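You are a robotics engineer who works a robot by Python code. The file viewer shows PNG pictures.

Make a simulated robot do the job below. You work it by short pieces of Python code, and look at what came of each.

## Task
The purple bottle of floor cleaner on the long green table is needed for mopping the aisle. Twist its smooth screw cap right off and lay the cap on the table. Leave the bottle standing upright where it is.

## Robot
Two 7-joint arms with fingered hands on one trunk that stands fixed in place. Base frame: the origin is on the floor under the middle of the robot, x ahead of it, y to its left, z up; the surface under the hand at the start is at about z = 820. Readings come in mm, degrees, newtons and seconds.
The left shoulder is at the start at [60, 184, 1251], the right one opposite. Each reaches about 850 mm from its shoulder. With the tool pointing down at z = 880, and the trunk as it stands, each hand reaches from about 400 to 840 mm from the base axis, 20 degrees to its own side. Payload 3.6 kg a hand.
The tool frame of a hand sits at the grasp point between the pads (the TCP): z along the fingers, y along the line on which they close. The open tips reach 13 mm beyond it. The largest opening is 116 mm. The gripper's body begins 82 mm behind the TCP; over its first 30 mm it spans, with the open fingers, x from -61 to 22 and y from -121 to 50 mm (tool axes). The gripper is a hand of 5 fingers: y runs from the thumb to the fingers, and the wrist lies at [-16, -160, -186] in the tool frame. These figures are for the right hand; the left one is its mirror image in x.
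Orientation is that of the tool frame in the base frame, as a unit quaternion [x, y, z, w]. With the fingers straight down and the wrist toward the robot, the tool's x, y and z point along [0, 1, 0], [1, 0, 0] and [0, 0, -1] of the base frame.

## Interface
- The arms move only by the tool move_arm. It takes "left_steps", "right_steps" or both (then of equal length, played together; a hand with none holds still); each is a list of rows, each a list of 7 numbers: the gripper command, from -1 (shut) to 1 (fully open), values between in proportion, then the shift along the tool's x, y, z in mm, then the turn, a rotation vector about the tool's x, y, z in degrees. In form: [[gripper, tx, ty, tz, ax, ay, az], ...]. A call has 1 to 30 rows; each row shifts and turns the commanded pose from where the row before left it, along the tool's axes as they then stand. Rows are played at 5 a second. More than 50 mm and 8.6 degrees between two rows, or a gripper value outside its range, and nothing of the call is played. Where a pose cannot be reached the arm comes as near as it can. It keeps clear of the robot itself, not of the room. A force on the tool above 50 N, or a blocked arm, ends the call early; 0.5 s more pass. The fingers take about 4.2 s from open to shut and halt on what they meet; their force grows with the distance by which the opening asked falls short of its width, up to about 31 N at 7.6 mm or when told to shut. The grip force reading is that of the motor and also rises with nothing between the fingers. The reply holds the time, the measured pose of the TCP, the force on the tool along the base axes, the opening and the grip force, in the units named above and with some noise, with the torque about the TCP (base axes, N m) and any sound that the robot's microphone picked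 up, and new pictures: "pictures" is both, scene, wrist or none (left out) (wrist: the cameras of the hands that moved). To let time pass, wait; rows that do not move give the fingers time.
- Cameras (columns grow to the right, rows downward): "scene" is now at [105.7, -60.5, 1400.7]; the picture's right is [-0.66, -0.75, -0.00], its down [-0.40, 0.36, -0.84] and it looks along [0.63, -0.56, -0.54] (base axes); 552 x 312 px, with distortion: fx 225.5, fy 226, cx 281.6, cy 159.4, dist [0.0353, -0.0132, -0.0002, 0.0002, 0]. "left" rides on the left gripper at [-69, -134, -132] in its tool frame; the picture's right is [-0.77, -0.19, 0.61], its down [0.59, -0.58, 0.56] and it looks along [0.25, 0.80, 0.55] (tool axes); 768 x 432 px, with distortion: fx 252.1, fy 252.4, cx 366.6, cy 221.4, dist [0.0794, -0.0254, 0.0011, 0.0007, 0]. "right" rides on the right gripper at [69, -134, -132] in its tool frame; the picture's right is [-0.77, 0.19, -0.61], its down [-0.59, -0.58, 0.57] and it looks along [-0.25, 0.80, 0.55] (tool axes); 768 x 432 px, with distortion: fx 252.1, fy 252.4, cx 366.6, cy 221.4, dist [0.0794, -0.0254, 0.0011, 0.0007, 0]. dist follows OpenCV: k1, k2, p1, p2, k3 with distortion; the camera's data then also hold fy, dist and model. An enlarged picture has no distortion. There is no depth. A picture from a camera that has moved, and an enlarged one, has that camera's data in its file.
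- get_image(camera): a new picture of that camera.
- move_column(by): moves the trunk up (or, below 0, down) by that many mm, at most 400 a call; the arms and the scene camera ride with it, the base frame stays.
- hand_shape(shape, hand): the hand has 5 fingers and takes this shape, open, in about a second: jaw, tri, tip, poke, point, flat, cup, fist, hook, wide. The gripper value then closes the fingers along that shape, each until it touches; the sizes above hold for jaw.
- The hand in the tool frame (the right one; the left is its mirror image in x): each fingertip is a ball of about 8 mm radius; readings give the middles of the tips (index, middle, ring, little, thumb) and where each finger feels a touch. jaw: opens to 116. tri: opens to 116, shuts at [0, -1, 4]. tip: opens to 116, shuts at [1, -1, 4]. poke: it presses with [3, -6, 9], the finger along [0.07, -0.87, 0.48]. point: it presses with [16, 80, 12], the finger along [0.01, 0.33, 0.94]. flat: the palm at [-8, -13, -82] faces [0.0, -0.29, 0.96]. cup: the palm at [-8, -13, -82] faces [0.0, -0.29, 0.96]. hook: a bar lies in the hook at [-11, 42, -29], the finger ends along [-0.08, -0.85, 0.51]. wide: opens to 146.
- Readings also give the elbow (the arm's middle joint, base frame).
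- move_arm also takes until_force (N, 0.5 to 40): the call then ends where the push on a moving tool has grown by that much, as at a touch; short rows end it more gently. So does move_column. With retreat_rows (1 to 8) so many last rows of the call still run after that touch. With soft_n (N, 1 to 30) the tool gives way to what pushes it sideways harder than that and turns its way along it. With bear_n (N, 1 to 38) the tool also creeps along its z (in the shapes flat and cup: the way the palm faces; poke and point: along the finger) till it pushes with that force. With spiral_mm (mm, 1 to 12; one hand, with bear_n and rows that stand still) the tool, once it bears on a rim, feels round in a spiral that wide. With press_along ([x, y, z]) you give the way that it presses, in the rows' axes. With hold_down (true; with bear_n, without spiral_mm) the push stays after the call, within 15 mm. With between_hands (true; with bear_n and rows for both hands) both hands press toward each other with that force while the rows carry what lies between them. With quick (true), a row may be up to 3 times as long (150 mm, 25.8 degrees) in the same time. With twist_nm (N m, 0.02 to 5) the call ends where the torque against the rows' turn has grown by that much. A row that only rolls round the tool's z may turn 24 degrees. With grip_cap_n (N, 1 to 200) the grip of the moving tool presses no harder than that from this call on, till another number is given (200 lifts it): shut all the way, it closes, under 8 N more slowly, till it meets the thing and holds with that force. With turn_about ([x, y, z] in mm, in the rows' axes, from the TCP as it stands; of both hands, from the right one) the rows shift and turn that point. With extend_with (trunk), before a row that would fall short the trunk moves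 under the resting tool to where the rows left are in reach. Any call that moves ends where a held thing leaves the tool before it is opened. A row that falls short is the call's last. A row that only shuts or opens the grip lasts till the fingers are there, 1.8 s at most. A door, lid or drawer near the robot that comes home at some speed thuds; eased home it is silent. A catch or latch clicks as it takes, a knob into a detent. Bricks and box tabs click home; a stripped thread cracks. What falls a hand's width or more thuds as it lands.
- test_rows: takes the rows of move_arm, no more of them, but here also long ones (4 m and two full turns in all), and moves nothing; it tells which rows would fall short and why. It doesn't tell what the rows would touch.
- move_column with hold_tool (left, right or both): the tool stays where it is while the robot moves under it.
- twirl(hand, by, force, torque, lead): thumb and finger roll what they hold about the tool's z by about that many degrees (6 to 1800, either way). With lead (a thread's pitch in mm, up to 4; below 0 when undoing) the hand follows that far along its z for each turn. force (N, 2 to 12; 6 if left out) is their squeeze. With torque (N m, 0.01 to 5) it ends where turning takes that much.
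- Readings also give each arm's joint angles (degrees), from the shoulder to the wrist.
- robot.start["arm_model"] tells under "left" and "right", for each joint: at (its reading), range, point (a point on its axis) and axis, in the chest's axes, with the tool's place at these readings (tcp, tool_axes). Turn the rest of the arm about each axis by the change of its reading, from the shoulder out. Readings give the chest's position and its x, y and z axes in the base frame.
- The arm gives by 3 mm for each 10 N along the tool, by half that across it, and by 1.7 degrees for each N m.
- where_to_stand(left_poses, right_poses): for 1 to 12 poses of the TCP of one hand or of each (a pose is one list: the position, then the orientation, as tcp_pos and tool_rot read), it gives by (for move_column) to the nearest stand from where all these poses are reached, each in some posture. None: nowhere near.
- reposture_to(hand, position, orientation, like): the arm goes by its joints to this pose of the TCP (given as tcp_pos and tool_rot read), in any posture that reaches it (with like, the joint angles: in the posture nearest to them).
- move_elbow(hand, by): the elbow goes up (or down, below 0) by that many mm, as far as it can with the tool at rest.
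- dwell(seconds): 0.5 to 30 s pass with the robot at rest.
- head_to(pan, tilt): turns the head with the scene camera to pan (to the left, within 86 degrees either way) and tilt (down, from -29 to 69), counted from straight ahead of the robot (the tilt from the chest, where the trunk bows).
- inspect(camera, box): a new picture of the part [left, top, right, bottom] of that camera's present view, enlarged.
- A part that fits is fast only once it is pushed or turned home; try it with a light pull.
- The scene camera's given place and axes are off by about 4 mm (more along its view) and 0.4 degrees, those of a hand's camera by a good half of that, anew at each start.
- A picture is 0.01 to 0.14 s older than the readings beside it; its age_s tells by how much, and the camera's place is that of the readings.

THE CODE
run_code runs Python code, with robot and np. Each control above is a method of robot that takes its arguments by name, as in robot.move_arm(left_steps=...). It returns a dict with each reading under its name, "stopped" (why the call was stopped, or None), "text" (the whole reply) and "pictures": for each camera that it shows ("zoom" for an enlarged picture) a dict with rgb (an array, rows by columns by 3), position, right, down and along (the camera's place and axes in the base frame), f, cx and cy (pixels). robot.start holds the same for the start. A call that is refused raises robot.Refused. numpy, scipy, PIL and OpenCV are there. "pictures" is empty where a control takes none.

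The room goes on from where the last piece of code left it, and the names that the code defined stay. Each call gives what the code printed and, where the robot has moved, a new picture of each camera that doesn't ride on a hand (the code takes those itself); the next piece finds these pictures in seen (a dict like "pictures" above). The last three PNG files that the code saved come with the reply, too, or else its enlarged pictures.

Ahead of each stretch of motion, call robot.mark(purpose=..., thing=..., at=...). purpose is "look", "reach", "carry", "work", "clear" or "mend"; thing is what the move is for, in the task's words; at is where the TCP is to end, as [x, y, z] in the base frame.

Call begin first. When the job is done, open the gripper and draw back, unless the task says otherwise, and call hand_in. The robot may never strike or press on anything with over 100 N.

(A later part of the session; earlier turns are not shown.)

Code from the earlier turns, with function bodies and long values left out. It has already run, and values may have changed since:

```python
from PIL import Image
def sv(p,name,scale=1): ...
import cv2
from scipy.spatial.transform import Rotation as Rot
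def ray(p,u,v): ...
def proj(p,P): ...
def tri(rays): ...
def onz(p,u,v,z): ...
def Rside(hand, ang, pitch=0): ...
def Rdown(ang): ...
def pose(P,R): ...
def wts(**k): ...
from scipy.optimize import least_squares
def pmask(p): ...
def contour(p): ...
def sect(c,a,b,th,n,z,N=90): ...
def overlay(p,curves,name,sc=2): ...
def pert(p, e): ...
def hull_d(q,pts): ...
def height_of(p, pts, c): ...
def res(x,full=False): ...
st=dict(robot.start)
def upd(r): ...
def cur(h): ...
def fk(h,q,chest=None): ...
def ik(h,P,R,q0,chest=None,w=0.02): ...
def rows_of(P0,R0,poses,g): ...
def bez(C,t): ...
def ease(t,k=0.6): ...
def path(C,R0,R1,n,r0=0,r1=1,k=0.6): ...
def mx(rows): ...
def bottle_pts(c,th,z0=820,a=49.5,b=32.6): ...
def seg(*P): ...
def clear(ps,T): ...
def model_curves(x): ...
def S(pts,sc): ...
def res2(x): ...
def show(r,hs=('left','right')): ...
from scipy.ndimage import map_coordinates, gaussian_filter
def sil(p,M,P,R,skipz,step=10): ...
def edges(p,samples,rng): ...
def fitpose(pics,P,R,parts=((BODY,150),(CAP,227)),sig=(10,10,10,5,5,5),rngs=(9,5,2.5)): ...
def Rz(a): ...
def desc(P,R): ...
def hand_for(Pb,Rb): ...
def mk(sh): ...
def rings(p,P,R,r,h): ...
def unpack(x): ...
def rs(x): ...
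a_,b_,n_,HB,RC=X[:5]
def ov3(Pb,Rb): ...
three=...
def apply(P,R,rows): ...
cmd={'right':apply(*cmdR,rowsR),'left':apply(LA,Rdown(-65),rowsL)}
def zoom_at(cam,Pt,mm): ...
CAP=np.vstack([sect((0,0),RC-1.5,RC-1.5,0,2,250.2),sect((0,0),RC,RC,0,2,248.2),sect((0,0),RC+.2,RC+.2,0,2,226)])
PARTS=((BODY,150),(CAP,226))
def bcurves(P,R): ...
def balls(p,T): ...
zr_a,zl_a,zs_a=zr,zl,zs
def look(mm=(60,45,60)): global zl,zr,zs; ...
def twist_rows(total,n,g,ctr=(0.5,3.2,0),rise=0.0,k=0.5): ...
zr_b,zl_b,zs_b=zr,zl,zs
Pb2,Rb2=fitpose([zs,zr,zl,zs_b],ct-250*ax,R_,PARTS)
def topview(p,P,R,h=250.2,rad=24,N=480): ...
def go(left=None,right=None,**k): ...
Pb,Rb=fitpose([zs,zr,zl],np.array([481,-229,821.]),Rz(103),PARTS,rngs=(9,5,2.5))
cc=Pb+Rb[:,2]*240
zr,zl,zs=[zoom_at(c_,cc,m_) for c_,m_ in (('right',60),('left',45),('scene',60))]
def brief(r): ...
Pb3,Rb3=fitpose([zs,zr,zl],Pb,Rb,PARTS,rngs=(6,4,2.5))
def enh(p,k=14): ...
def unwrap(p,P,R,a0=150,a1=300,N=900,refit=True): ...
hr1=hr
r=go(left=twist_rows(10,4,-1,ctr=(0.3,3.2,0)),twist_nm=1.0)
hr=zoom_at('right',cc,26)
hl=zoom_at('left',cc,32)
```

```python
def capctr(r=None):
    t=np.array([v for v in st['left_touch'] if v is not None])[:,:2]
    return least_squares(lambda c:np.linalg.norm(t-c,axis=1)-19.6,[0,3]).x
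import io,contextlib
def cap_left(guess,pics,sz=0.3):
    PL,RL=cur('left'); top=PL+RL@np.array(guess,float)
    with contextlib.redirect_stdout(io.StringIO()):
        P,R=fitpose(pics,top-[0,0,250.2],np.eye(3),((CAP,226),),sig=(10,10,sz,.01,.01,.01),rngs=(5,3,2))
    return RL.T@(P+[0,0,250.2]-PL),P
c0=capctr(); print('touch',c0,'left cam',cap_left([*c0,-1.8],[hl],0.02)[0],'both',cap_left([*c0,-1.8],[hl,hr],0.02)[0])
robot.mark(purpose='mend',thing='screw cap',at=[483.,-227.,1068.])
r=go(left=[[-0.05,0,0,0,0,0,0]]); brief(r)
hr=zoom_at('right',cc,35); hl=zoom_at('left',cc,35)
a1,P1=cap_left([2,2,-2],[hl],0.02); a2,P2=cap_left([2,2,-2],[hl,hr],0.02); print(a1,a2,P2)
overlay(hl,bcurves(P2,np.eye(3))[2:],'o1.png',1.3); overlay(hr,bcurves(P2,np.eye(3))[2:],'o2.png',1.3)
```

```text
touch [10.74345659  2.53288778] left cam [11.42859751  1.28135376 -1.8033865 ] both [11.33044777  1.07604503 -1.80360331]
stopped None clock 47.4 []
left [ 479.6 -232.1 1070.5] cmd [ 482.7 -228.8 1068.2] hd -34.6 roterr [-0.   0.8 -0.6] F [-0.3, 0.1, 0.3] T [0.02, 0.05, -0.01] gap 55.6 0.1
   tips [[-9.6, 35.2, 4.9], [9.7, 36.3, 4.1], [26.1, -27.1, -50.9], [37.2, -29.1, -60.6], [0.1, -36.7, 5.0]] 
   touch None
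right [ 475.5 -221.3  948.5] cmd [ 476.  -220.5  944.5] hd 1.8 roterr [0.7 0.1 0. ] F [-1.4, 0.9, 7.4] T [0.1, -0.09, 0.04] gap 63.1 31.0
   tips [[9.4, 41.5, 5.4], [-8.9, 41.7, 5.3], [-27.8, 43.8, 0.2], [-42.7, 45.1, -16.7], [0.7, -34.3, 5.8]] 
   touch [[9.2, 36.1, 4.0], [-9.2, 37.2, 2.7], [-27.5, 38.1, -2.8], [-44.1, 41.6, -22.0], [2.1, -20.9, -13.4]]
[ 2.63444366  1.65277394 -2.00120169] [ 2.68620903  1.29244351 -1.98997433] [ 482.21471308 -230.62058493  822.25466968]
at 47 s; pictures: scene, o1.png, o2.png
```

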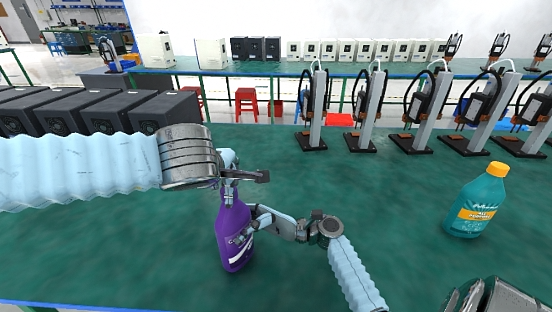

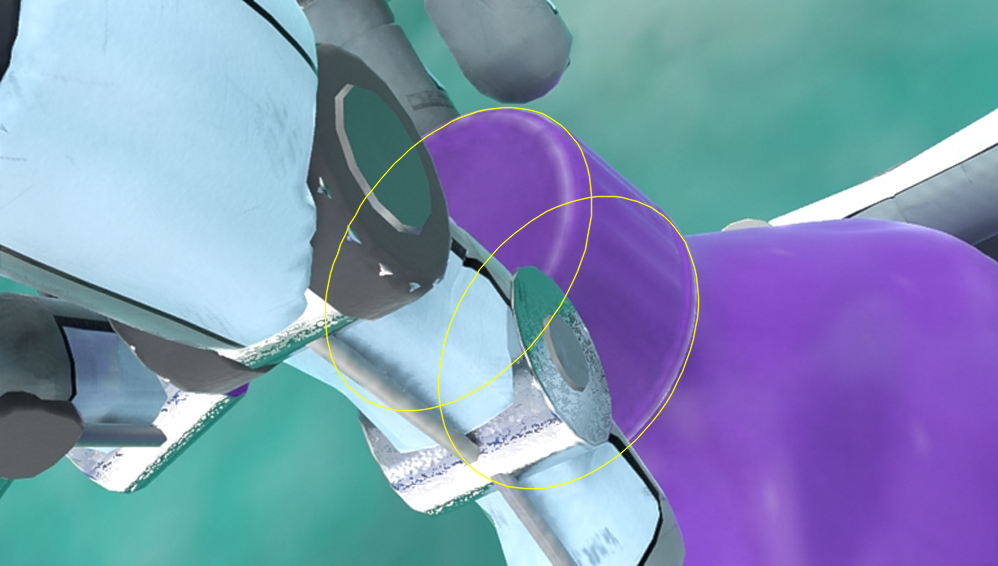

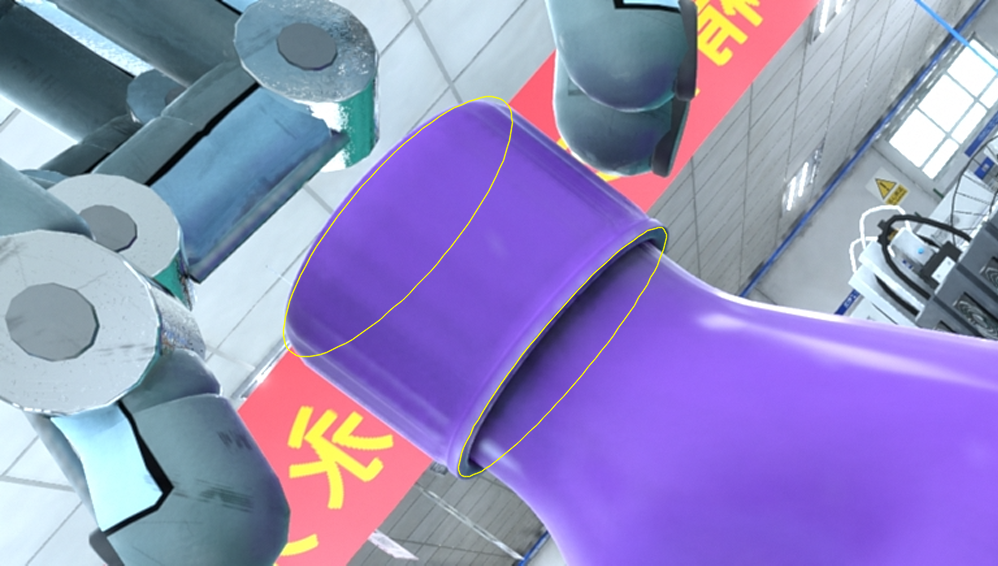

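```python
r=go(left=[[-0.1,2.1,0,0.1,0,0,0],[-0.15,2.1,0,0.1,0,0,0]])
hr=zoom_at('right',cc,35); hl=zoom_at('left',cc,35)
a2,P2=cap_left([-1.5,1.5,-2],[hl,hr],0.02); BI=np.array([-0.65,1.4,0]); print(a2+BI,cur('left')[0])
if -3.3<(a2+BI)[0]<-1.0:
    r=go(left=[[-1,0,0,0,0,0,0]]*3); brief(r); print(capctr())
    hr=zoom_at('right',cc,35); hl=zoom_at('left',cc,35); a2,P2=cap_left([-1.5,1.5,-2],[hl,hr],0.02); print(a2+BI)
Image.fromarray(np.hstack([hr['rgb'],hl['rgb']]).astype(np.uint8)).save('e.png')
```

```text
[-5.2980594   2.93367236 -1.97788496] [ 483.3 -225.6 1068. ]
at 48 s; pictures: scene, e.png
```

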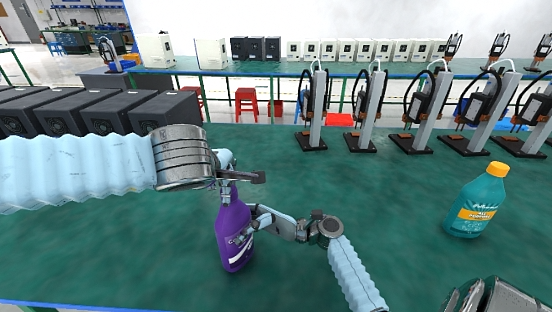

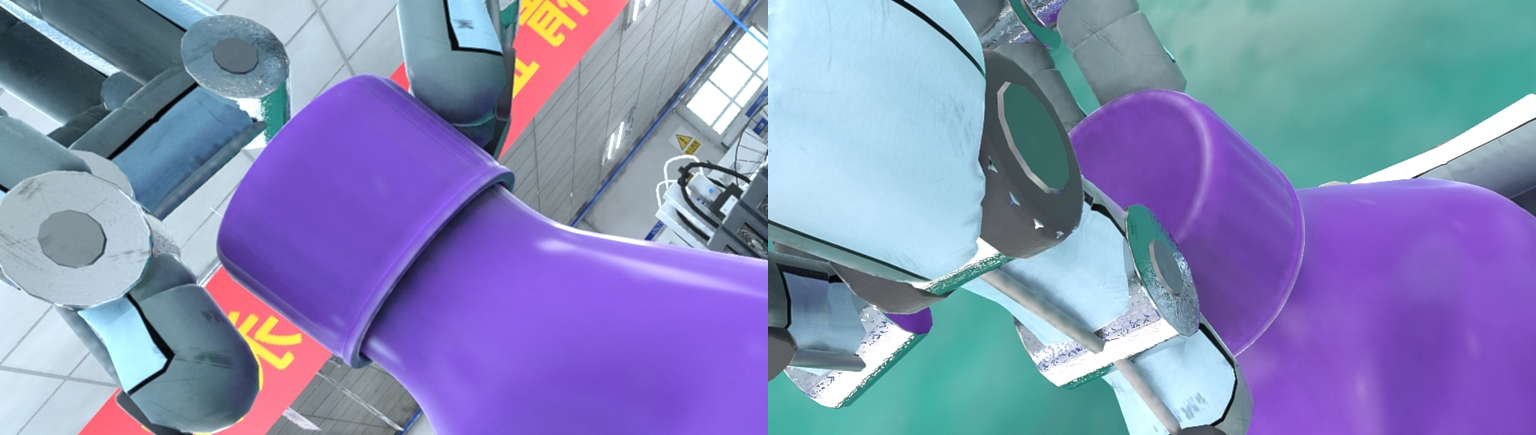

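```python
r=go(left=[[-0.15,-2.0,0,-0.2,0,0,0],[-0.15,-2.0,0,-0.2,0,0,0]])
def capnow(g=(-1.5,1.5,-2.5)):
    global hr,hl
    hr=zoom_at('right',cc,35); hl=zoom_at('left',cc,35)
    a2,P2=cap_left(g,[hl,hr],1.0); print('cap in tool',(a2+BI).round(1),'world',P2.round(1),'tcp',cur('left')[0]); 
    Image.fromarray(np.hstack([hr['rgb'],hl['rgb']]).astype(np.uint8)).save('e.png')
    return a2+BI,P2
a2,P2=capnow()
if -3.5<a2[0]<-0.8:
    r=go(left=[[-1,0,0,0,0,0,0]]*3); brief(r); print(capctr()); a2,P2=capnow()
```

```text
cap in tool [-0.9  3.  -3.9] world [ 482.1 -230.3  821.9] tcp [ 480.9 -229.2 1068.2]
stopped None clock 51.1 []
left [ 480.5 -228.3 1067.4] cmd [ 482.8 -228.6 1068.4] hd -34.5 roterr [-0.1  0.4 -0.5] F [0.0, 0.1, 0.6] T [-0.05, -0.16, 0.01] gap 31.0 31.2
   tips [[-9.4, 25.4, 4.6], [9.0, 27.7, 5.3], [25.5, -28.2, -60.5], [37.4, -28.5, -69.2], [-0.3, -20.8, 3.3]] 
   touch [[-8.1, 22.2, 5.6], [6.5, 22.8, 6.9], None, None, [-0.9, -15.6, -2.6]]
right [ 475.7 -221.3  948.4] cmd [ 476.  -220.5  944.5] hd 1.6 roterr [ 0.9  0.2 -0.1] F [-0.6, 0.7, 8.6] T [0.09, -0.05, 0.0] gap 63.4 31.4
   tips [[9.7, 41.6, 5.0], [-8.9, 41.7, 5.3], [-28.1, 43.3, -1.1], [-42.0, 46.3, -18.3], [0.7, -34.3, 5.8]] 
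   touch [[9.5, 37.2, 4.1], [-8.8, 36.5, 2.4], [-27.6, 38.2, -1.5], [-42.7, 40.9, -21.6], [2.0, -21.1, -13.5]]
[-0.10946905  4.20057866]
cap in tool [-2.   4.2 -4.7] world [ 482.1 -231.   821.8] tcp [ 480.5 -228.3 1067.4]
at 51 s; pictures: scene, e.png
```

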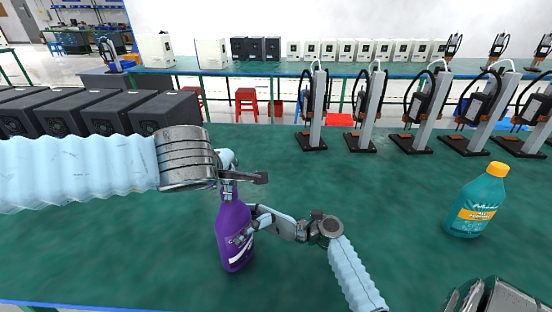

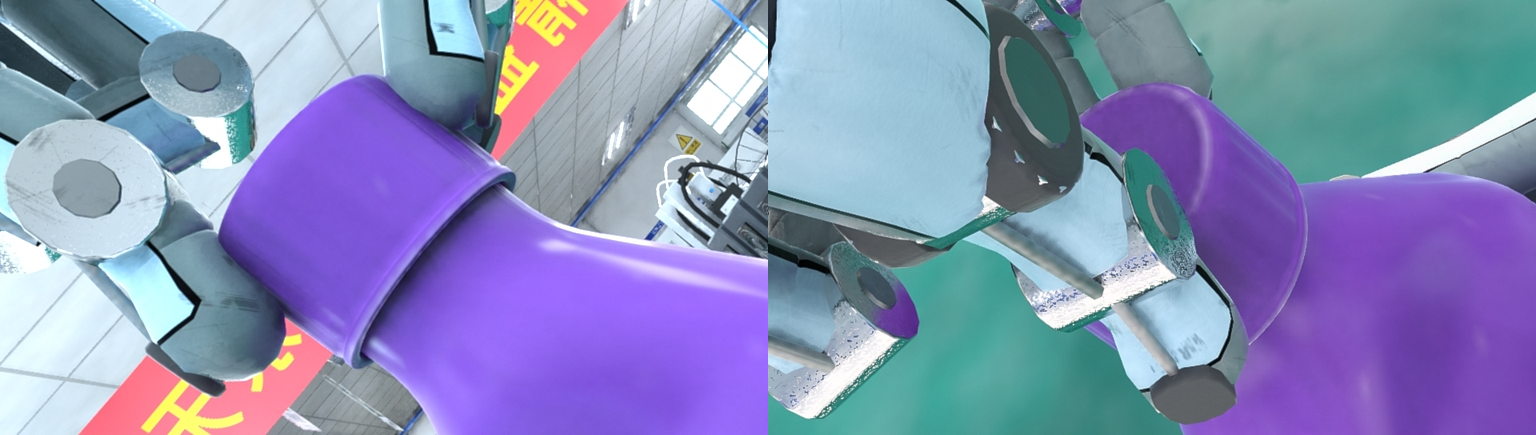

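```python
def usage(r):
    P,R=cur('left'); F=-R.T@np.array(r['left_ft_force']); Tq=-r['left_ft_torque'][2]
    t=st['left_touch']
    if not t or t[0] is None or t[1] is None or t[4] is None: print('touch',t,'T',Tq); return Tq,None
    c=capctr(); f=(np.array(t[0])+t[1])/2; th=np.array(t[4])
    Fxt=(f[1]*F[0]+31*f[0]-31*th[0]-Tq*1000)/(f[1]-th[1]); Fxf=F[0]-Fxt
    ut=np.degrees(np.arctan2(-Fxt,31)+np.arctan2(c[0]-th[0],c[1]-th[1])); uf=np.degrees(np.arctan2(Fxf,31)-np.arctan2(c[0]-f[0],f[1]-c[1]))
    print('hd %.1f T %.2f (R %.2f) Fx %.1f Fy %.1f Fz %.1f c %s thumb %.0f fingers %.0f'%(np.degrees(np.arctan2(R[1,1],R[0,1])),Tq,r['right_ft_torque'][2],*F,c.round(1),ut,uf),'tips',[st['left_fingertips'][i] for i in (0,1,4)],'th',th,r['stopped'])
    return Tq,c
robot.mark(purpose='work',thing='screw cap',at=[482.,-229.,1068.])
Tprev=0
for i,(a,dx) in enumerate([(8,1.5),(4,0.7),(4,0.5),(4,0.3),(4,0)]):
    k=3 if i==0 else 2
    rows=twist_rows(a,k,-1,ctr=(-0.3,4.2,0),k=0)
    for rr in rows: rr[1]+=dx/k
    r=go(left=rows); Tq,c=usage(r)
    if c is None or abs(c[0])>4.5 or (i>0 and Tq<Tprev-0.08): break
    Tprev=max(Tq,Tprev)
brief(r)
hr=zoom_at('right',cc,26)
Image.fromarray(np.vstack([unwrap(hr1,Pb3,Rb3),unwrap(hr,Pb3,Rb3)])).save('u.png')
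a2,P2=capnow()
```

```text
hd -26.7 T 0.40 (R 0.30) Fx 2.6 Fy 0.5 Fz 2.2 c [2.2 5.2] thumb 20 fingers 15 tips [[-9.4, 25.4, 4.6], [9.0, 27.7, 5.3], [2.7, -21.5, 3.4]] th [  0.9 -15.   -2.7] None
hd -23.4 T 0.53 (R 0.50) Fx 4.3 Fy 0.7 Fz 2.3 c [-0.3  4.4] thumb 18 fingers 29 tips [[-10.2, 24.6, 4.8], [9.0, 27.7, 5.3], [2.3, -22.2, 2.3]] th [  1.4 -15.1  -3.4] None
hd -19.5 T 0.54 (R 0.49) Fx 5.9 Fy -0.7 Fz 3.4 c [5.6 5.2] thumb 37 fingers 12 tips [[-10.3, 24.8, 4.1], [9.0, 27.7, 5.3], [-0.3, -21.2, 2.4]] th [ -0.8 -13.2  -2.4] None
stopped None clock 53.5 []
left [ 481.7 -230.5 1069.7] cmd [ 483.5 -227.2 1068.4] hd -19.5 roterr [-0.3  0.4 -1.5] F [-1.3, -5.8, 3.4] T [-0.11, -0.07, -0.54] gap 31.7 30.6
   tips [[-10.3, 24.8, 4.1], [9.0, 27.7, 5.3], [25.9, -25.0, -64.9], [38.0, -26.7, -71.8], [-0.3, -21.2, 2.4]] 
   touch [[-6.6, 20.6, 5.3], [8.1, 24.5, 5.3], None, None, [-0.8, -13.2, -2.4]]
right [ 474.9 -219.4  946.4] cmd [ 476.  -220.5  944.5] hd 2.5 roterr [0.6 0.2 0.8] F [3.7, 3.4, 9.2] T [0.05, 0.04, 0.49] gap 63.1 31.0
   tips [[10.6, 41.7, 6.3], [-8.9, 41.7, 5.3], [-27.9, 42.8, 0.1], [-42.0, 46.3, -18.3], [-0.8, -32.9, 6.2]] 
   touch [[10.1, 36.7, 3.3], [-8.8, 37.3, 3.0], [-27.9, 37.5, -1.6], [-43.2, 41.1, -23.0], [1.8, -21.7, -14.1]]
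cap in tool [ 1.9  2.4 -2.6] world [ 483.5 -228.4  822.1] tcp [ 481.7 -230.5 1069.7]
at 54 s; pictures: scene, u.png, e.png
```

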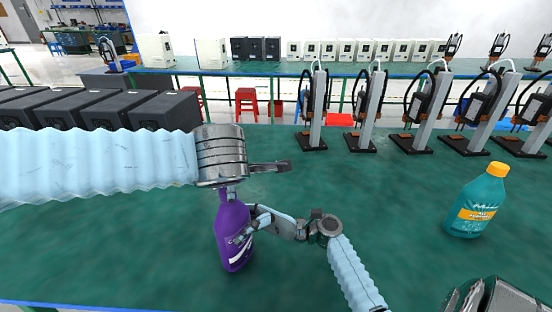

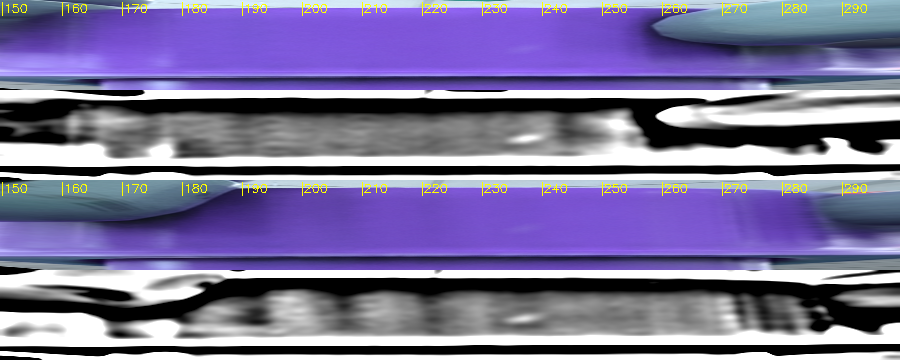

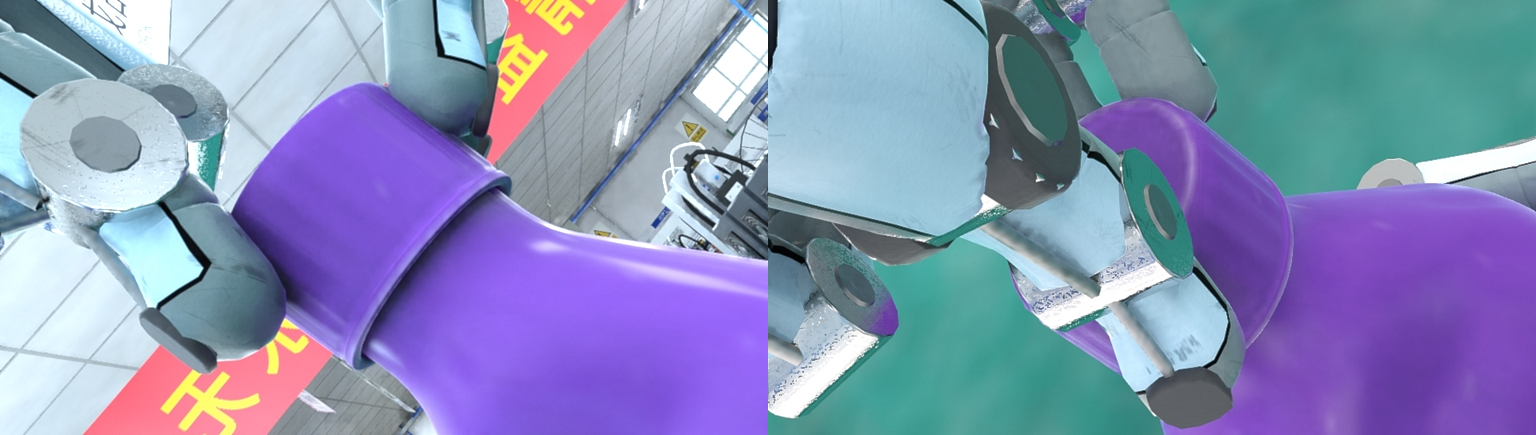

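```python
CT=np.array([482.6,-230.3,1071.3])   # cap top
PL,RL=cmd['left']
for ang in (-125,-110,-95,-80):
    Rs=Rside('left',ang); Pg=CT-Rs@np.array([23,10,-50.]); Pa=Pg+[0,0,60]
    ps=[(PL+[0,0,20],RL)]+path([PL+[0,0,20],PL+[0,0,80],Pa],RL,Rs,14,k=0.3)+[(Pg,Rs)]
    ps+=[(CT+Rz(a)@(Pg-CT),Rz(a)@Rs) for a in range(8,105,8)]
    rows=rows_of(PL,RL,ps,1); print(ang,len(rows),robot.test_rows(left_steps=rows)['text'].split('\n')[0])
    q=np.array(st['left_joint angles'])
    for i,(P,R) in enumerate(ps):
        q,e=ik('left',P,R,q)
        if i in (7,15,19,23,27): pts=fk('left',q)[2]; print('   ',i,q.round(),round(e,1),pts[3].round(),pts[5].round())
z=robot.inspect(camera='left',box=[380,150,640,400])['pictures']['zoom']; sv(z,'z.png',1.5)
```

```text
-125 29 left hand would fall short: row 20, 21, 22, 23, 24, 25, 26, 27, 28, 29 (row 20: the arm would meet the robot's body; short by 7.0 mm and 7.0 degrees; no clear posture reaches the last pose from here; it does with the tool turned by [0.0, 0.0, -30.0] degrees about the base axes; with extend_with the robot looks for a place from which the rows are in reach)
    7 [  89.   34.  -68.  105. -125.   45.  -80.] 0.0 [ 370.  246. 1246.] [ 401.  -41. 1265.]
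    15 [  62.   27.  -68.   96. -127.    0.  -80.] 0.0 [ 331.  254. 1090.] [ 421.  -21. 1078.]
    19 [  14.  -22.  -30.  103. -163.   34. -118.] 10.3 [106.  59. 946.] [ 330.  -77. 1070.]
    23 [   9.  -22.  -31.   91. -163.    3. -126.] 93.4 [ 87.  61. 942.] [325. -95. 999.]
    27 [  92.  -22.  -90.   56.    4. -112. -162.] 8.2 [ 281.  -24. 1167.] [ 279. -301. 1082.]
-110 29 left hand would fall short: row 18, 19, 20, 21, 22, 23, 24, 25, 26, 27, 28, 29 (row 18: the arm would meet the robot's body; short by 6.0 mm and 6.0 degrees; no clear posture reaches the last pose from here; with extend_with the robot looks for a place from which the rows are in reach)
    7 [  89.   32.  -69.  110. -139.   53.  -66.] 0.0 [ 371.  237. 1240.] [ 373.  -52. 1256.]
    15 [  43.   13.  -50.  103. -163.   23.  -68.] 0.0 [262. 211. 993.] [ 369.  -44. 1078.]
    19 [  11.  -22.  -30.   97. -163.   19. -121.] 50.2 [ 96.  60. 944.] [ 328.  -86. 1036.]
    23 [  81.  -12.  -85.   76.  -16. -106. -171.] 0.0 [ 310.   31. 1130.] [ 266. -250. 1078.]
    27 [ 101.  -22.  -96.   53.   24. -114. -155.] 40.7 [ 279.  -35. 1202.] [ 297. -305. 1100.]
-95 29 left hand would fall short: row 11, 12, 13, 14, 15, 16, 17, 18, 19, 20, 21, 22, 23, 24, 25, 26, 27, 28, 29 (row 11: joint 5 at its end (1 is at the shoulder); short by 4.0 mm and 4.0 degrees; no clear posture reaches the last pose from here; with extend_with the robot looks for a place from which the rows are in reach)
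    7 [  90.   29.  -71.  113. -149.   62.  -55.] 0.0 [ 373.  221. 1240.] [ 346.  -67. 1247.]
    15 [  14.  -22.  -30.  103. -163.   36. -118.] 4.8 [108.  59. 947.] [ 330.  -76. 1074.]
    19 [  10.  -22.  -31.   92. -163.    5. -125.] 88.4 [ 88.  61. 943.] [ 325.  -94. 1003.]
    23 [  91.  -22.  -90.   56.    2. -112. -162.] 3.9 [ 281.  -23. 1165.] [ 278. -300. 1080.]
    27 [ 109.  -22. -101.   50.   45. -114. -149.] 72.8 [ 274.  -44. 1233.] [ 315. -308. 1122.]
-80 29 left hand would fall short: row 11, 12, 13, 14, 15, 16, 17, 20, 21, 22, 23, 24, 25, 26, 27, 28, 29 (row 11: joint 5 at its end (1 is at the shoulder); short by 8.0 mm and 9.0 degrees; no clear posture reaches the last pose from here; with extend_with the robot looks for a place from which the rows are in reach)
    7 [  92.   26.  -74.  114. -156.   72.  -46.] 0.0 [ 375.  198. 1244.] [ 322.  -86. 1238.]
    15 [ 145.  -22. -139.  101. -155.   76.   92.] 0.0 [ 212.  -71. 1351.] [ 291. -126. 1078.]
    19 [ 130.  -22. -122.   77. -129.   90.   56.] 0.0 [ 246.  -62. 1303.] [ 265. -243. 1078.]
    23 [  99.  -22.  -94.   53. -159.  114.   24.] 36.4 [ 280.  -33. 1196.] [ 295. -305. 1097.]
    27 [ 115.  -22. -106.   47. -118.  114.   35.] 103.6 [ 268.  -50. 1254.] [ 332. -309. 1143.]
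at 54 s; pictures: scene, z.png
```

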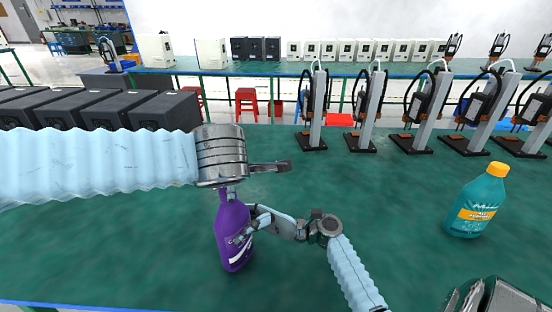

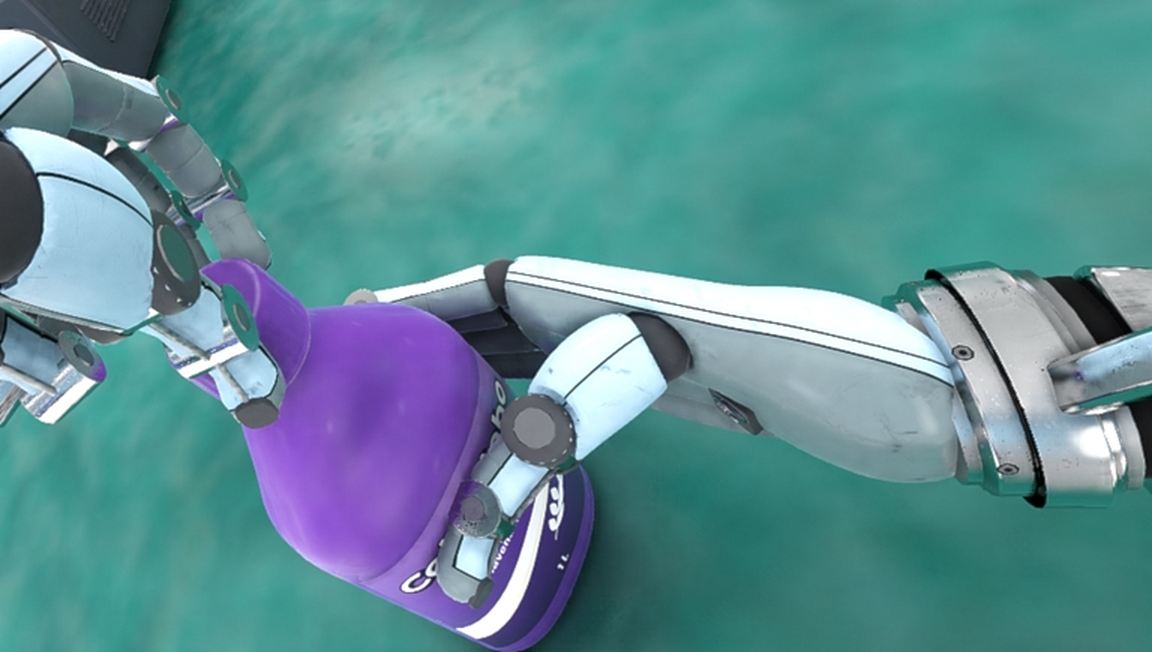

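```python
for ang in (-140,-150,-160,-170):
    Rs=Rside('left',ang); Pg=CT-Rs@np.array([23,10,-50.]); Pa=Pg+[0,0,60]
    ps=[(PL+[0,0,20],RL)]+path([PL+[0,0,20],PL+[0,0,80],Pa],RL,Rs,15,k=0.3)+[(Pg,Rs)]
    ps+=[(CT+Rz(a)@(Pg-CT),Rz(a)@Rs) for a in range(6,73,6)]
    rows=rows_of(PL,RL,ps,1); print(ang,len(rows),mx(rows),robot.test_rows(left_steps=rows)['text'].split('\n')[0])
    q=np.array(st['left_joint angles'])
    for i,(P,R) in enumerate(ps):
        q,e=ik('left',P,R,q)
        if i in (7,11,15,16,18,20,22,24,26): pts=fk('left',q)[2]; print('   ',i,q.round(),round(e,1),pts[3].round(),pts[5].round())
```

```text
-140 29 (np.float64(60.0), np.float64(7.5)) every row is in reach
    7 [  92.   34.  -68.  100. -109.   44.  -98.] 0.0 [ 370.  242. 1257.] [ 425.  -42. 1279.]
    11 [  73.   30.  -56.   94.  -83.   31. -124.] 0.0 [ 357.  257. 1158.] [ 467.   -5. 1211.]
    15 [  57.   18.  -44.   87.  -66.   36. -147.] 0.0 [ 322.  220. 1064.] [ 478.  -12. 1138.]
    16 [  51.   14.  -43.   82.  -64.   39. -158.] 0.0 [ 299.  210. 1031.] [ 478.  -12. 1078.]
    18 [  52.   20.  -53.   93.  -80.   17. -137.] 0.0 [ 303.  238. 1040.] [ 432.  -18. 1078.]
    20 [  37.    6.  -39.  100. -130.   29. -109.] 0.0 [235. 187. 971.] [ 389.  -33. 1078.]
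    22 [  25.   -7.  -34.  103. -155.   35. -104.] 0.0 [171. 126. 943.] [ 350.  -57. 1078.]
    24 [  14.  -22.  -30.  102. -163.   33. -118.] 13.0 [105.  59. 946.] [ 330.  -78. 1068.]
    26 [  12.  -22.  -30.   98. -163.   21. -121.] 45.0 [ 97.  60. 944.] [ 328.  -85. 1040.]
-150 29 (np.float64(60.0), np.float64(7.8)) every row is in reach
    7 [  91.   33.  -66.   96.  -99.   45. -110.] 0.0 [ 371.  238. 1252.] [ 444.  -40. 1284.]
    11 [  72.   26.  -50.   85.  -71.   44. -141.] 0.0 [ 357.  236. 1144.] [ 499.   -5. 1214.]
    15 [  60.   14.  -40.   76.  -56.   51. -158.] 0.0 [ 329.  197. 1073.] [ 516.  -15. 1138.]
    16 [  55.   11.  -40.   70.  -56.   54. -167.] 0.0 [ 312.  189. 1047.] [ 516.  -15. 1078.]
    18 [  51.   15.  -45.   84.  -65.   35. -156.] 0.0 [ 299.  216. 1032.] [ 470.  -13. 1078.]
    20 [  52.   20.  -53.   94.  -90.   15. -128.] 0.0 [ 300.  238. 1037.] [ 425.  -20. 1078.]
    22 [  35.    5.  -39.  101. -135.   29. -106.] 0.0 [226. 179. 965.] [ 383.  -37. 1078.]
    24 [  24.   -9.  -35.  104. -159.   35. -103.] 0.0 [163. 118. 942.] [ 344.  -62. 1078.]
    26 [  13.  -22.  -30.  102. -163.   31. -119.] 18.4 [104.  60. 946.] [ 330.  -79. 1063.]
-160 29 (np.float64(60.0), np.float64(8.1)) left hand would fall short: row 28, 29 (row 28: the arm would meet the robot's body; short by 6.0 mm and 6.0 degrees; another posture of the arm reaches the last pose; with extend_with the robot looks for a place from which the rows are in reach)
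    7 [  90.   31.  -63.   91.  -91.   48. -122.] 0.0 [ 372.  231. 1245.] [ 463.  -40. 1290.]
    11 [  73.   21.  -47.   75.  -63.   55. -153.] 0.0 [ 360.  213. 1146.] [ 531.  -10. 1217.]
    15 [  66.   10.  -38.   61.  -49.   66. -166.] 0.0 [ 340.  168. 1095.] [ 552.  -24. 1138.]
    16 [  59.    3.  -29.   55.  -62.   74. -171.] 0.0 [ 316.  143. 1060.] [ 552.  -24. 1078.]
    18 [  50.    6.  -31.   73.  -70.   58. -161.] 0.0 [ 292.  171. 1023.] [ 508.  -14. 1078.]
    20 [  44.    8.  -34.   86.  -82.   43. -149.] 0.0 [ 271.  189. 1000.] [ 462.  -13. 1078.]
    22 [  39.    7.  -36.   95. -107.   33. -129.] 0.0 [246. 188. 979.] [ 418.  -22. 1078.]
    24 [  29.   -4.  -32.  101. -136.   36. -116.] 0.0 [193. 143. 950.] [ 376.  -40. 1078.]
    26 [  19.  -16.  -31.  104. -159.   37. -112.] 0.0 [134.  87. 942.] [ 339.  -67. 1078.]
-170 29 (np.float64(60.0), np.float64(8.4)) left hand would fall short: row 17 (row 17: joint 7 at its end (1 is at the shoulder); short by 25.0 mm and 0.0 degrees; another posture of the arm reaches the last pose; with extend_with the robot looks for a place from which the rows are in reach)
    7 [  89.   29.  -61.   85.  -84.   53. -132.] 0.0 [ 374.  220. 1239.] [ 482.  -43. 1295.]
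    11 [  77.   17.  -45.   63.  -58.   67. -162.] 0.0 [ 365.  184. 1159.] [ 562.  -19. 1220.]
    15 [  71.   -0.  -23.   41.  -60.   88. -171.] 0.0 [ 340.  111. 1118.] [ 587.  -39. 1138.]
    16 [  63.  -10.    2.   43.  -90.   97. -171.] 11.8 [ 309.   84. 1076.] [ 575.  -31. 1085.]
    18 [  53.  -12.    0.   58.  -93.   88. -166.] 0.0 [ 280.   87. 1036.] [ 545.  -21. 1078.]
    20 [  43.  -15.   -2.   75. -102.   79. -158.] 0.0 [240.  85. 998.] [ 500.  -13. 1078.]
    22 [  34.  -18.   -6.   87. -113.   70. -152.] 0.0 [200.  75. 975.] [ 455.  -14. 1078.]
    24 [  25.  -22.  -11.   96. -125.   62. -146.] 0.0 [159.  61. 962.] [ 410.  -25. 1078.]
    26 [  19.  -22.  -20.  101. -139.   49. -137.] 0.0 [131.  61. 952.] [ 369.  -44. 1078.]
at 54 s; pictures: scene
```

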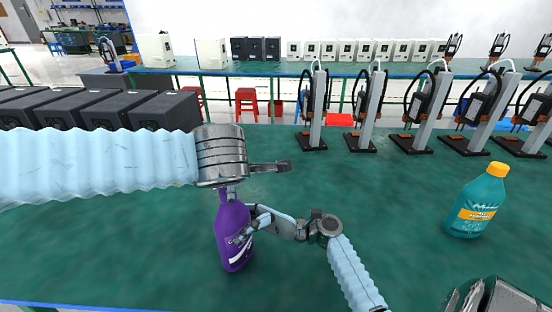

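```python
ANG=-145; Rs=Rside('left',ANG); Pg=CT-Rs@np.array([23,12,-44.]); Pa=Pg+[0,0,58]
PL,RL=cmd['left']
ps=[(PL+[0,0,8],RL),(PL+[0,0,22],RL)]+path([PL+[0,0,22],PL+[0,0,80],Pa],RL,Rs,15,k=0.3)
rows=[[0.1,0,0,0,0,0,0]]+rows_of(PL,RL,ps,np.linspace(0.2,1,17)); print(mx(rows))
robot.mark(purpose='mend',thing='screw cap',at=[float(v) for v in Pg])
r=go(left=rows); print(r['stopped'])
if r['stopped'] is None:
    r=upd(robot.hand_shape(shape='hook',hand='left'))
show(r)
cc=CT+[0,0,35]
zr,zl,zs=[zoom_at(c_,cc,m_) for c_,m_ in (('right',75),('left',70),('scene',85))]
PL,RL=cur('left'); tl=PL+np.array(st['left_fingertips'])@RL.T
for p,nm,sc in ((zr,'o1.png',1.5),(zl,'o2.png',1.5),(zs,'o3.png',2)): overlay(p,bcurves(CT-[0,0,250.2],Rz(104))[2:]+balls(p,tl),nm,sc)
```

```text
(np.float64(14.0), np.float64(7.7))
None
stopped: None
clock: 61.1
left_tcp_pos: [439.0, -246.9, 1152.2]
left_tool_rot: [-0.674, -0.212, 0.676, -0.21]
left_ft_force: [1.2, 0.2, -0.1]
left_ft_torque: [0.02, 0.01, 0.01]
left_finger_gap: 39.8
left_gripper_force: 0.1
left_shape: hook
left_fingertips: [[-7.3, 38.1, -7.7], [11.1, 42.1, -3.0], [30.4, 35.5, -6.8], [50.9, 20.3, -24.8], [-49.8, 44.7, -55.5]]
left_joint angles: [59.0, 17.2, -42.5, 80.9, -57.3, 43.7, -155.1]
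left_elbow: [326.9, 212.3, 1071.0]
right_tcp_pos: [476.1, -221.0, 947.2]
right_tool_rot: [0.489, 0.514, 0.497, -0.5]
right_ft_force: [0.3, 0.2, 6.9]
right_ft_torque: [0.08, -0.14, 0.04]
right_finger_gap: 63.2
right_gripper_force: 30.9
right_shape: jaw
right_fingertips: [[10.1, 41.1, 4.6], [-10.2, 42.1, 4.9], [-27.9, 42.8, 0.1], [-42.3, 44.8, -17.9], [0.1, -34.1, 5.7]]
right_touch: [[9.5, 37.2, 3.9], [-8.8, 36.6, 2.7], [-27.7, 38.0, -2.1], [-43.0, 40.9, -22.8], [2.7, -21.0, -14.4]]
right_joint angles: [2.6, 15.0, 26.5, 91.2, 102.3, -68.2, 5.6]
right_elbow: [60.5, -285.4, 923.1]
chest position: [20.9, 0.7, 1224.0]
at 61 s; pictures: scene, o1.png, o2.png, o3.png
```

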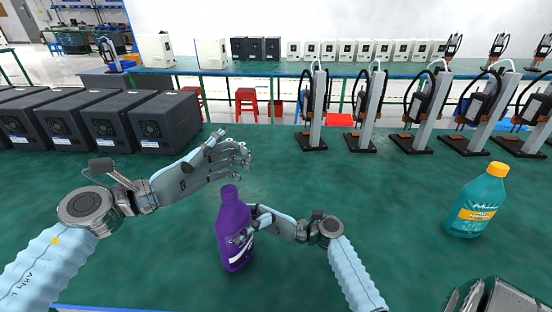

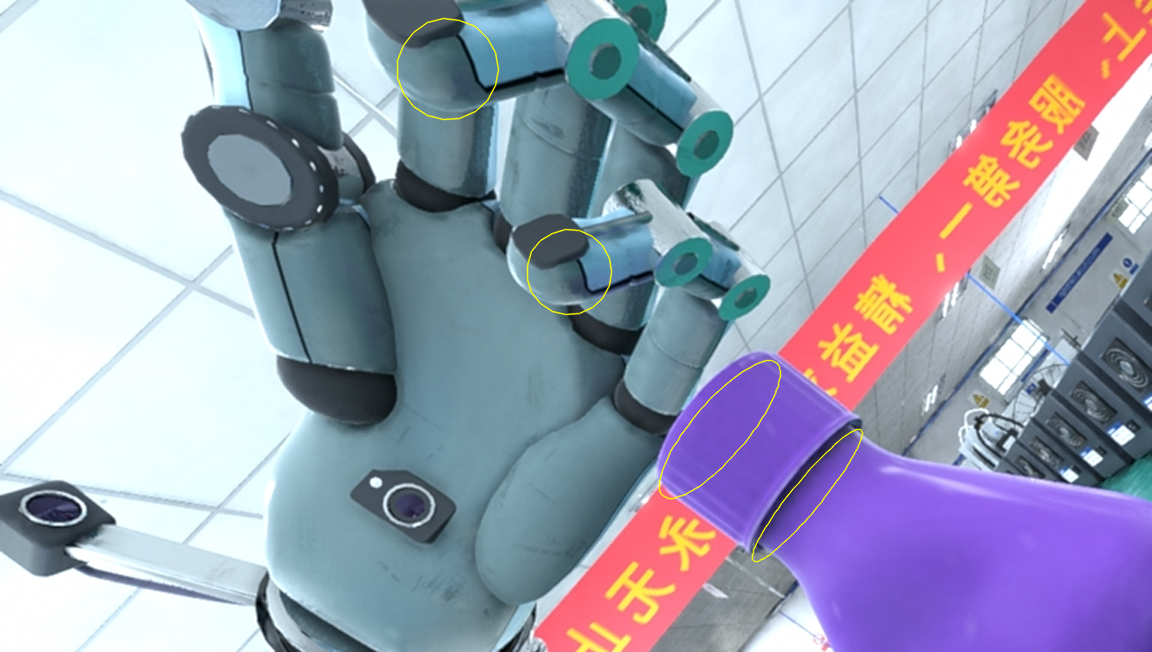

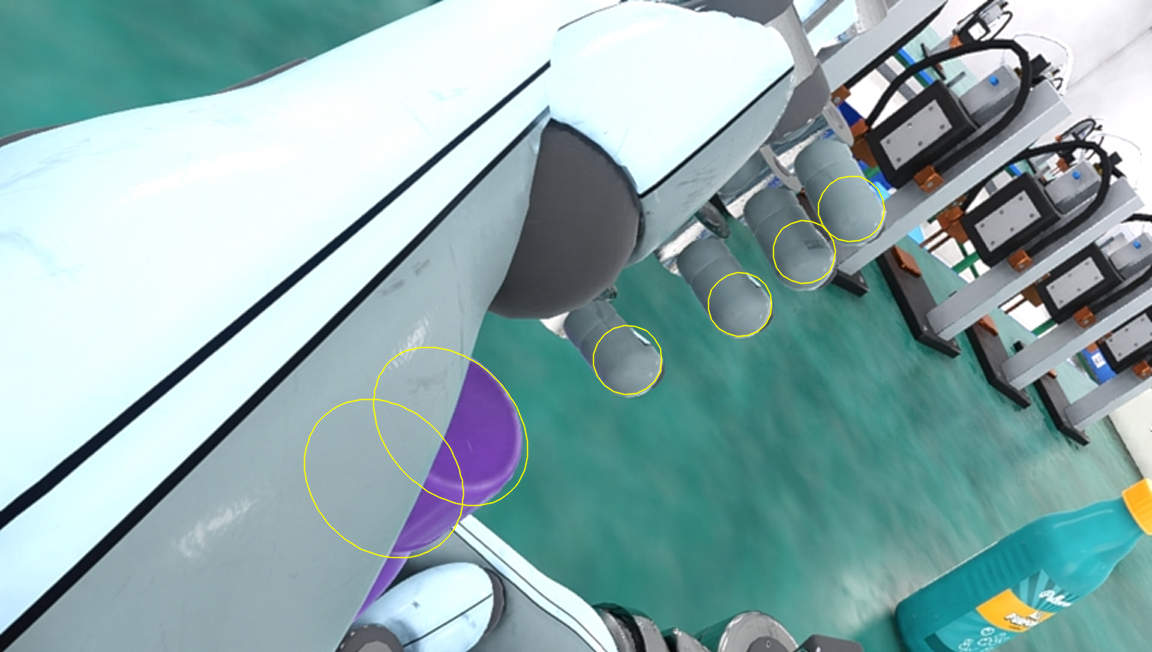

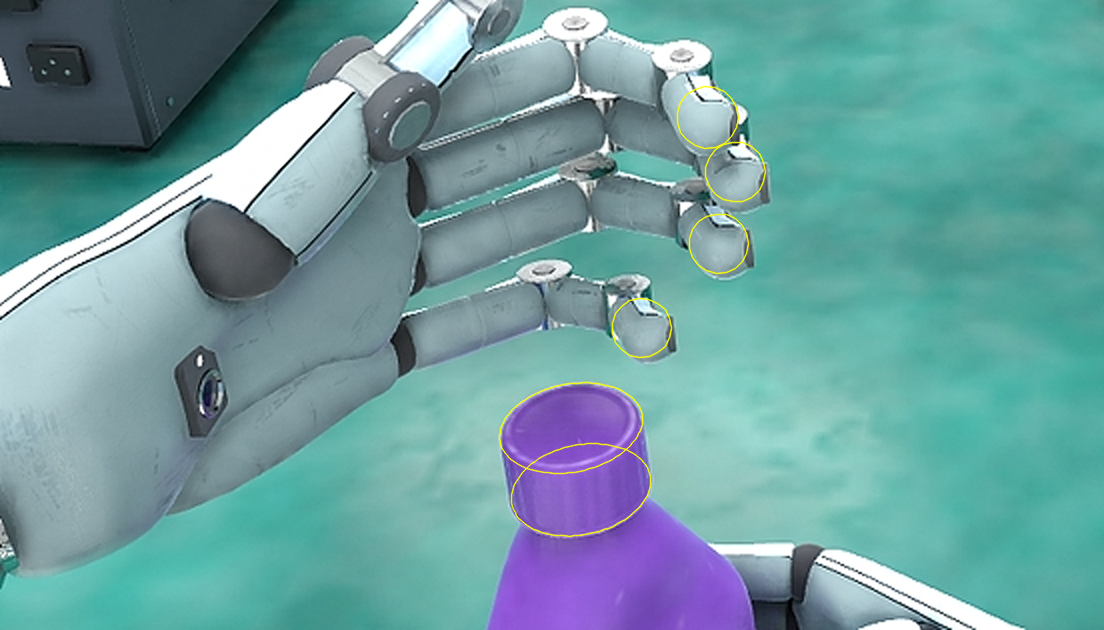

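```python
def tt(a,b):
    P,e=tri([ray(zs,*S(a,2)),ray(zr,*S(b,1.5))]); return (RL.T@(P-PL)).round(1),round(e[0],1)
def tv(a,b):
    # top disc in scene, bottom disc in right camera: meet in plan
    (o1,d1),(o2,d2)=ray(zs,*S(a,2)),ray(zr,*S(b,1.5)); t=np.linalg.solve(np.c_[d1[:2],-d2[:2]],(o2-o1)[:2])
    return (RL.T@(o1+t[0]*d1-PL)).round(1),(RL.T@(o2+t[1]*d2-PL)).round(1)
print('dot',tt((200,360),(376,482)),'lens',tt((210,393),(407,506)))
print('little mcp',tt((400,346),(645,403)),'ring mcp',tt((412,258),(610,318)))
print('hypothenar crease',tt((345,358),(563,425)),tt((262,375),(510,462)))
print('little pip',tv((544,270),(745,297)),'dip',tv((628,283),(685,263)))
print('ring pip',tv((587,167),(706,143)),'dip',tv((695,188),(603,60)))
zs_h,zr_h=zs,zr
cc=CT-[0,0,10]
zr,zs=[zoom_at(c_,cc,m_) for c_,m_ in (('right',45),('scene',45))]
Pc,Rc=fitpose([zs,zr,zl],CT-[0,0,250.2],Rz(104),((CAP,226),),sig=(10,10,3,.01,.01,.01),rngs=(4,2.5)); desc(Pc,Rc); print(RL.T@(Pc+[0,0,250.2]-PL))
zp=zoom_at('scene',PL+RL@[30,0,-70],55); sv(zp,'p.png',2)
zq=zoom_at('right',PL+RL@[35,0,-70],55); sv(zq,'q.png',1.5)
Image.fromarray(topview(zs,Pc,Rc)).save('top.png')
```

```text
dot (array([ 11.2, -62.7, -92.9]), np.float64(1.2)) lens (array([ 20.4, -63.2, -92.4]), np.float64(1.2))
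little mcp (array([ 52.3,  -0.7, -85.2]), np.float64(0.5)) ring mcp (array([ 33.1,  12.1, -85.5]), np.float64(0.3))
hypothenar crease (array([ 40.5, -19.9, -87.1]), np.float64(2.0)) (array([ 32.3, -39.5, -96.4]), np.float64(2.5))
little pip (array([ 50.3,  38.1, -61.9]), array([ 63.5,  38.2, -62. ])) dip (array([ 48.2,  35.3, -35. ]), array([ 60.8,  35.4, -35. ]))
ring pip (array([ 27.8,  59.2, -55.6]), array([ 40.8,  59.2, -55.7])) dip (array([ 26.4,  54.2, -20.7]), array([ 37.5,  54.2, -20.7]))
pts [32, 18, 20] med 0.55
base [ 483.9 -231.   819.6] axis [0. 0. 1.] tilt 0.0 yaw 104.0 captop [ 483.9 -231.  1069.8]
[ 82.22257195  12.78277232 -46.08587724]
at 61 s; pictures: p.png, q.png, top.png
```

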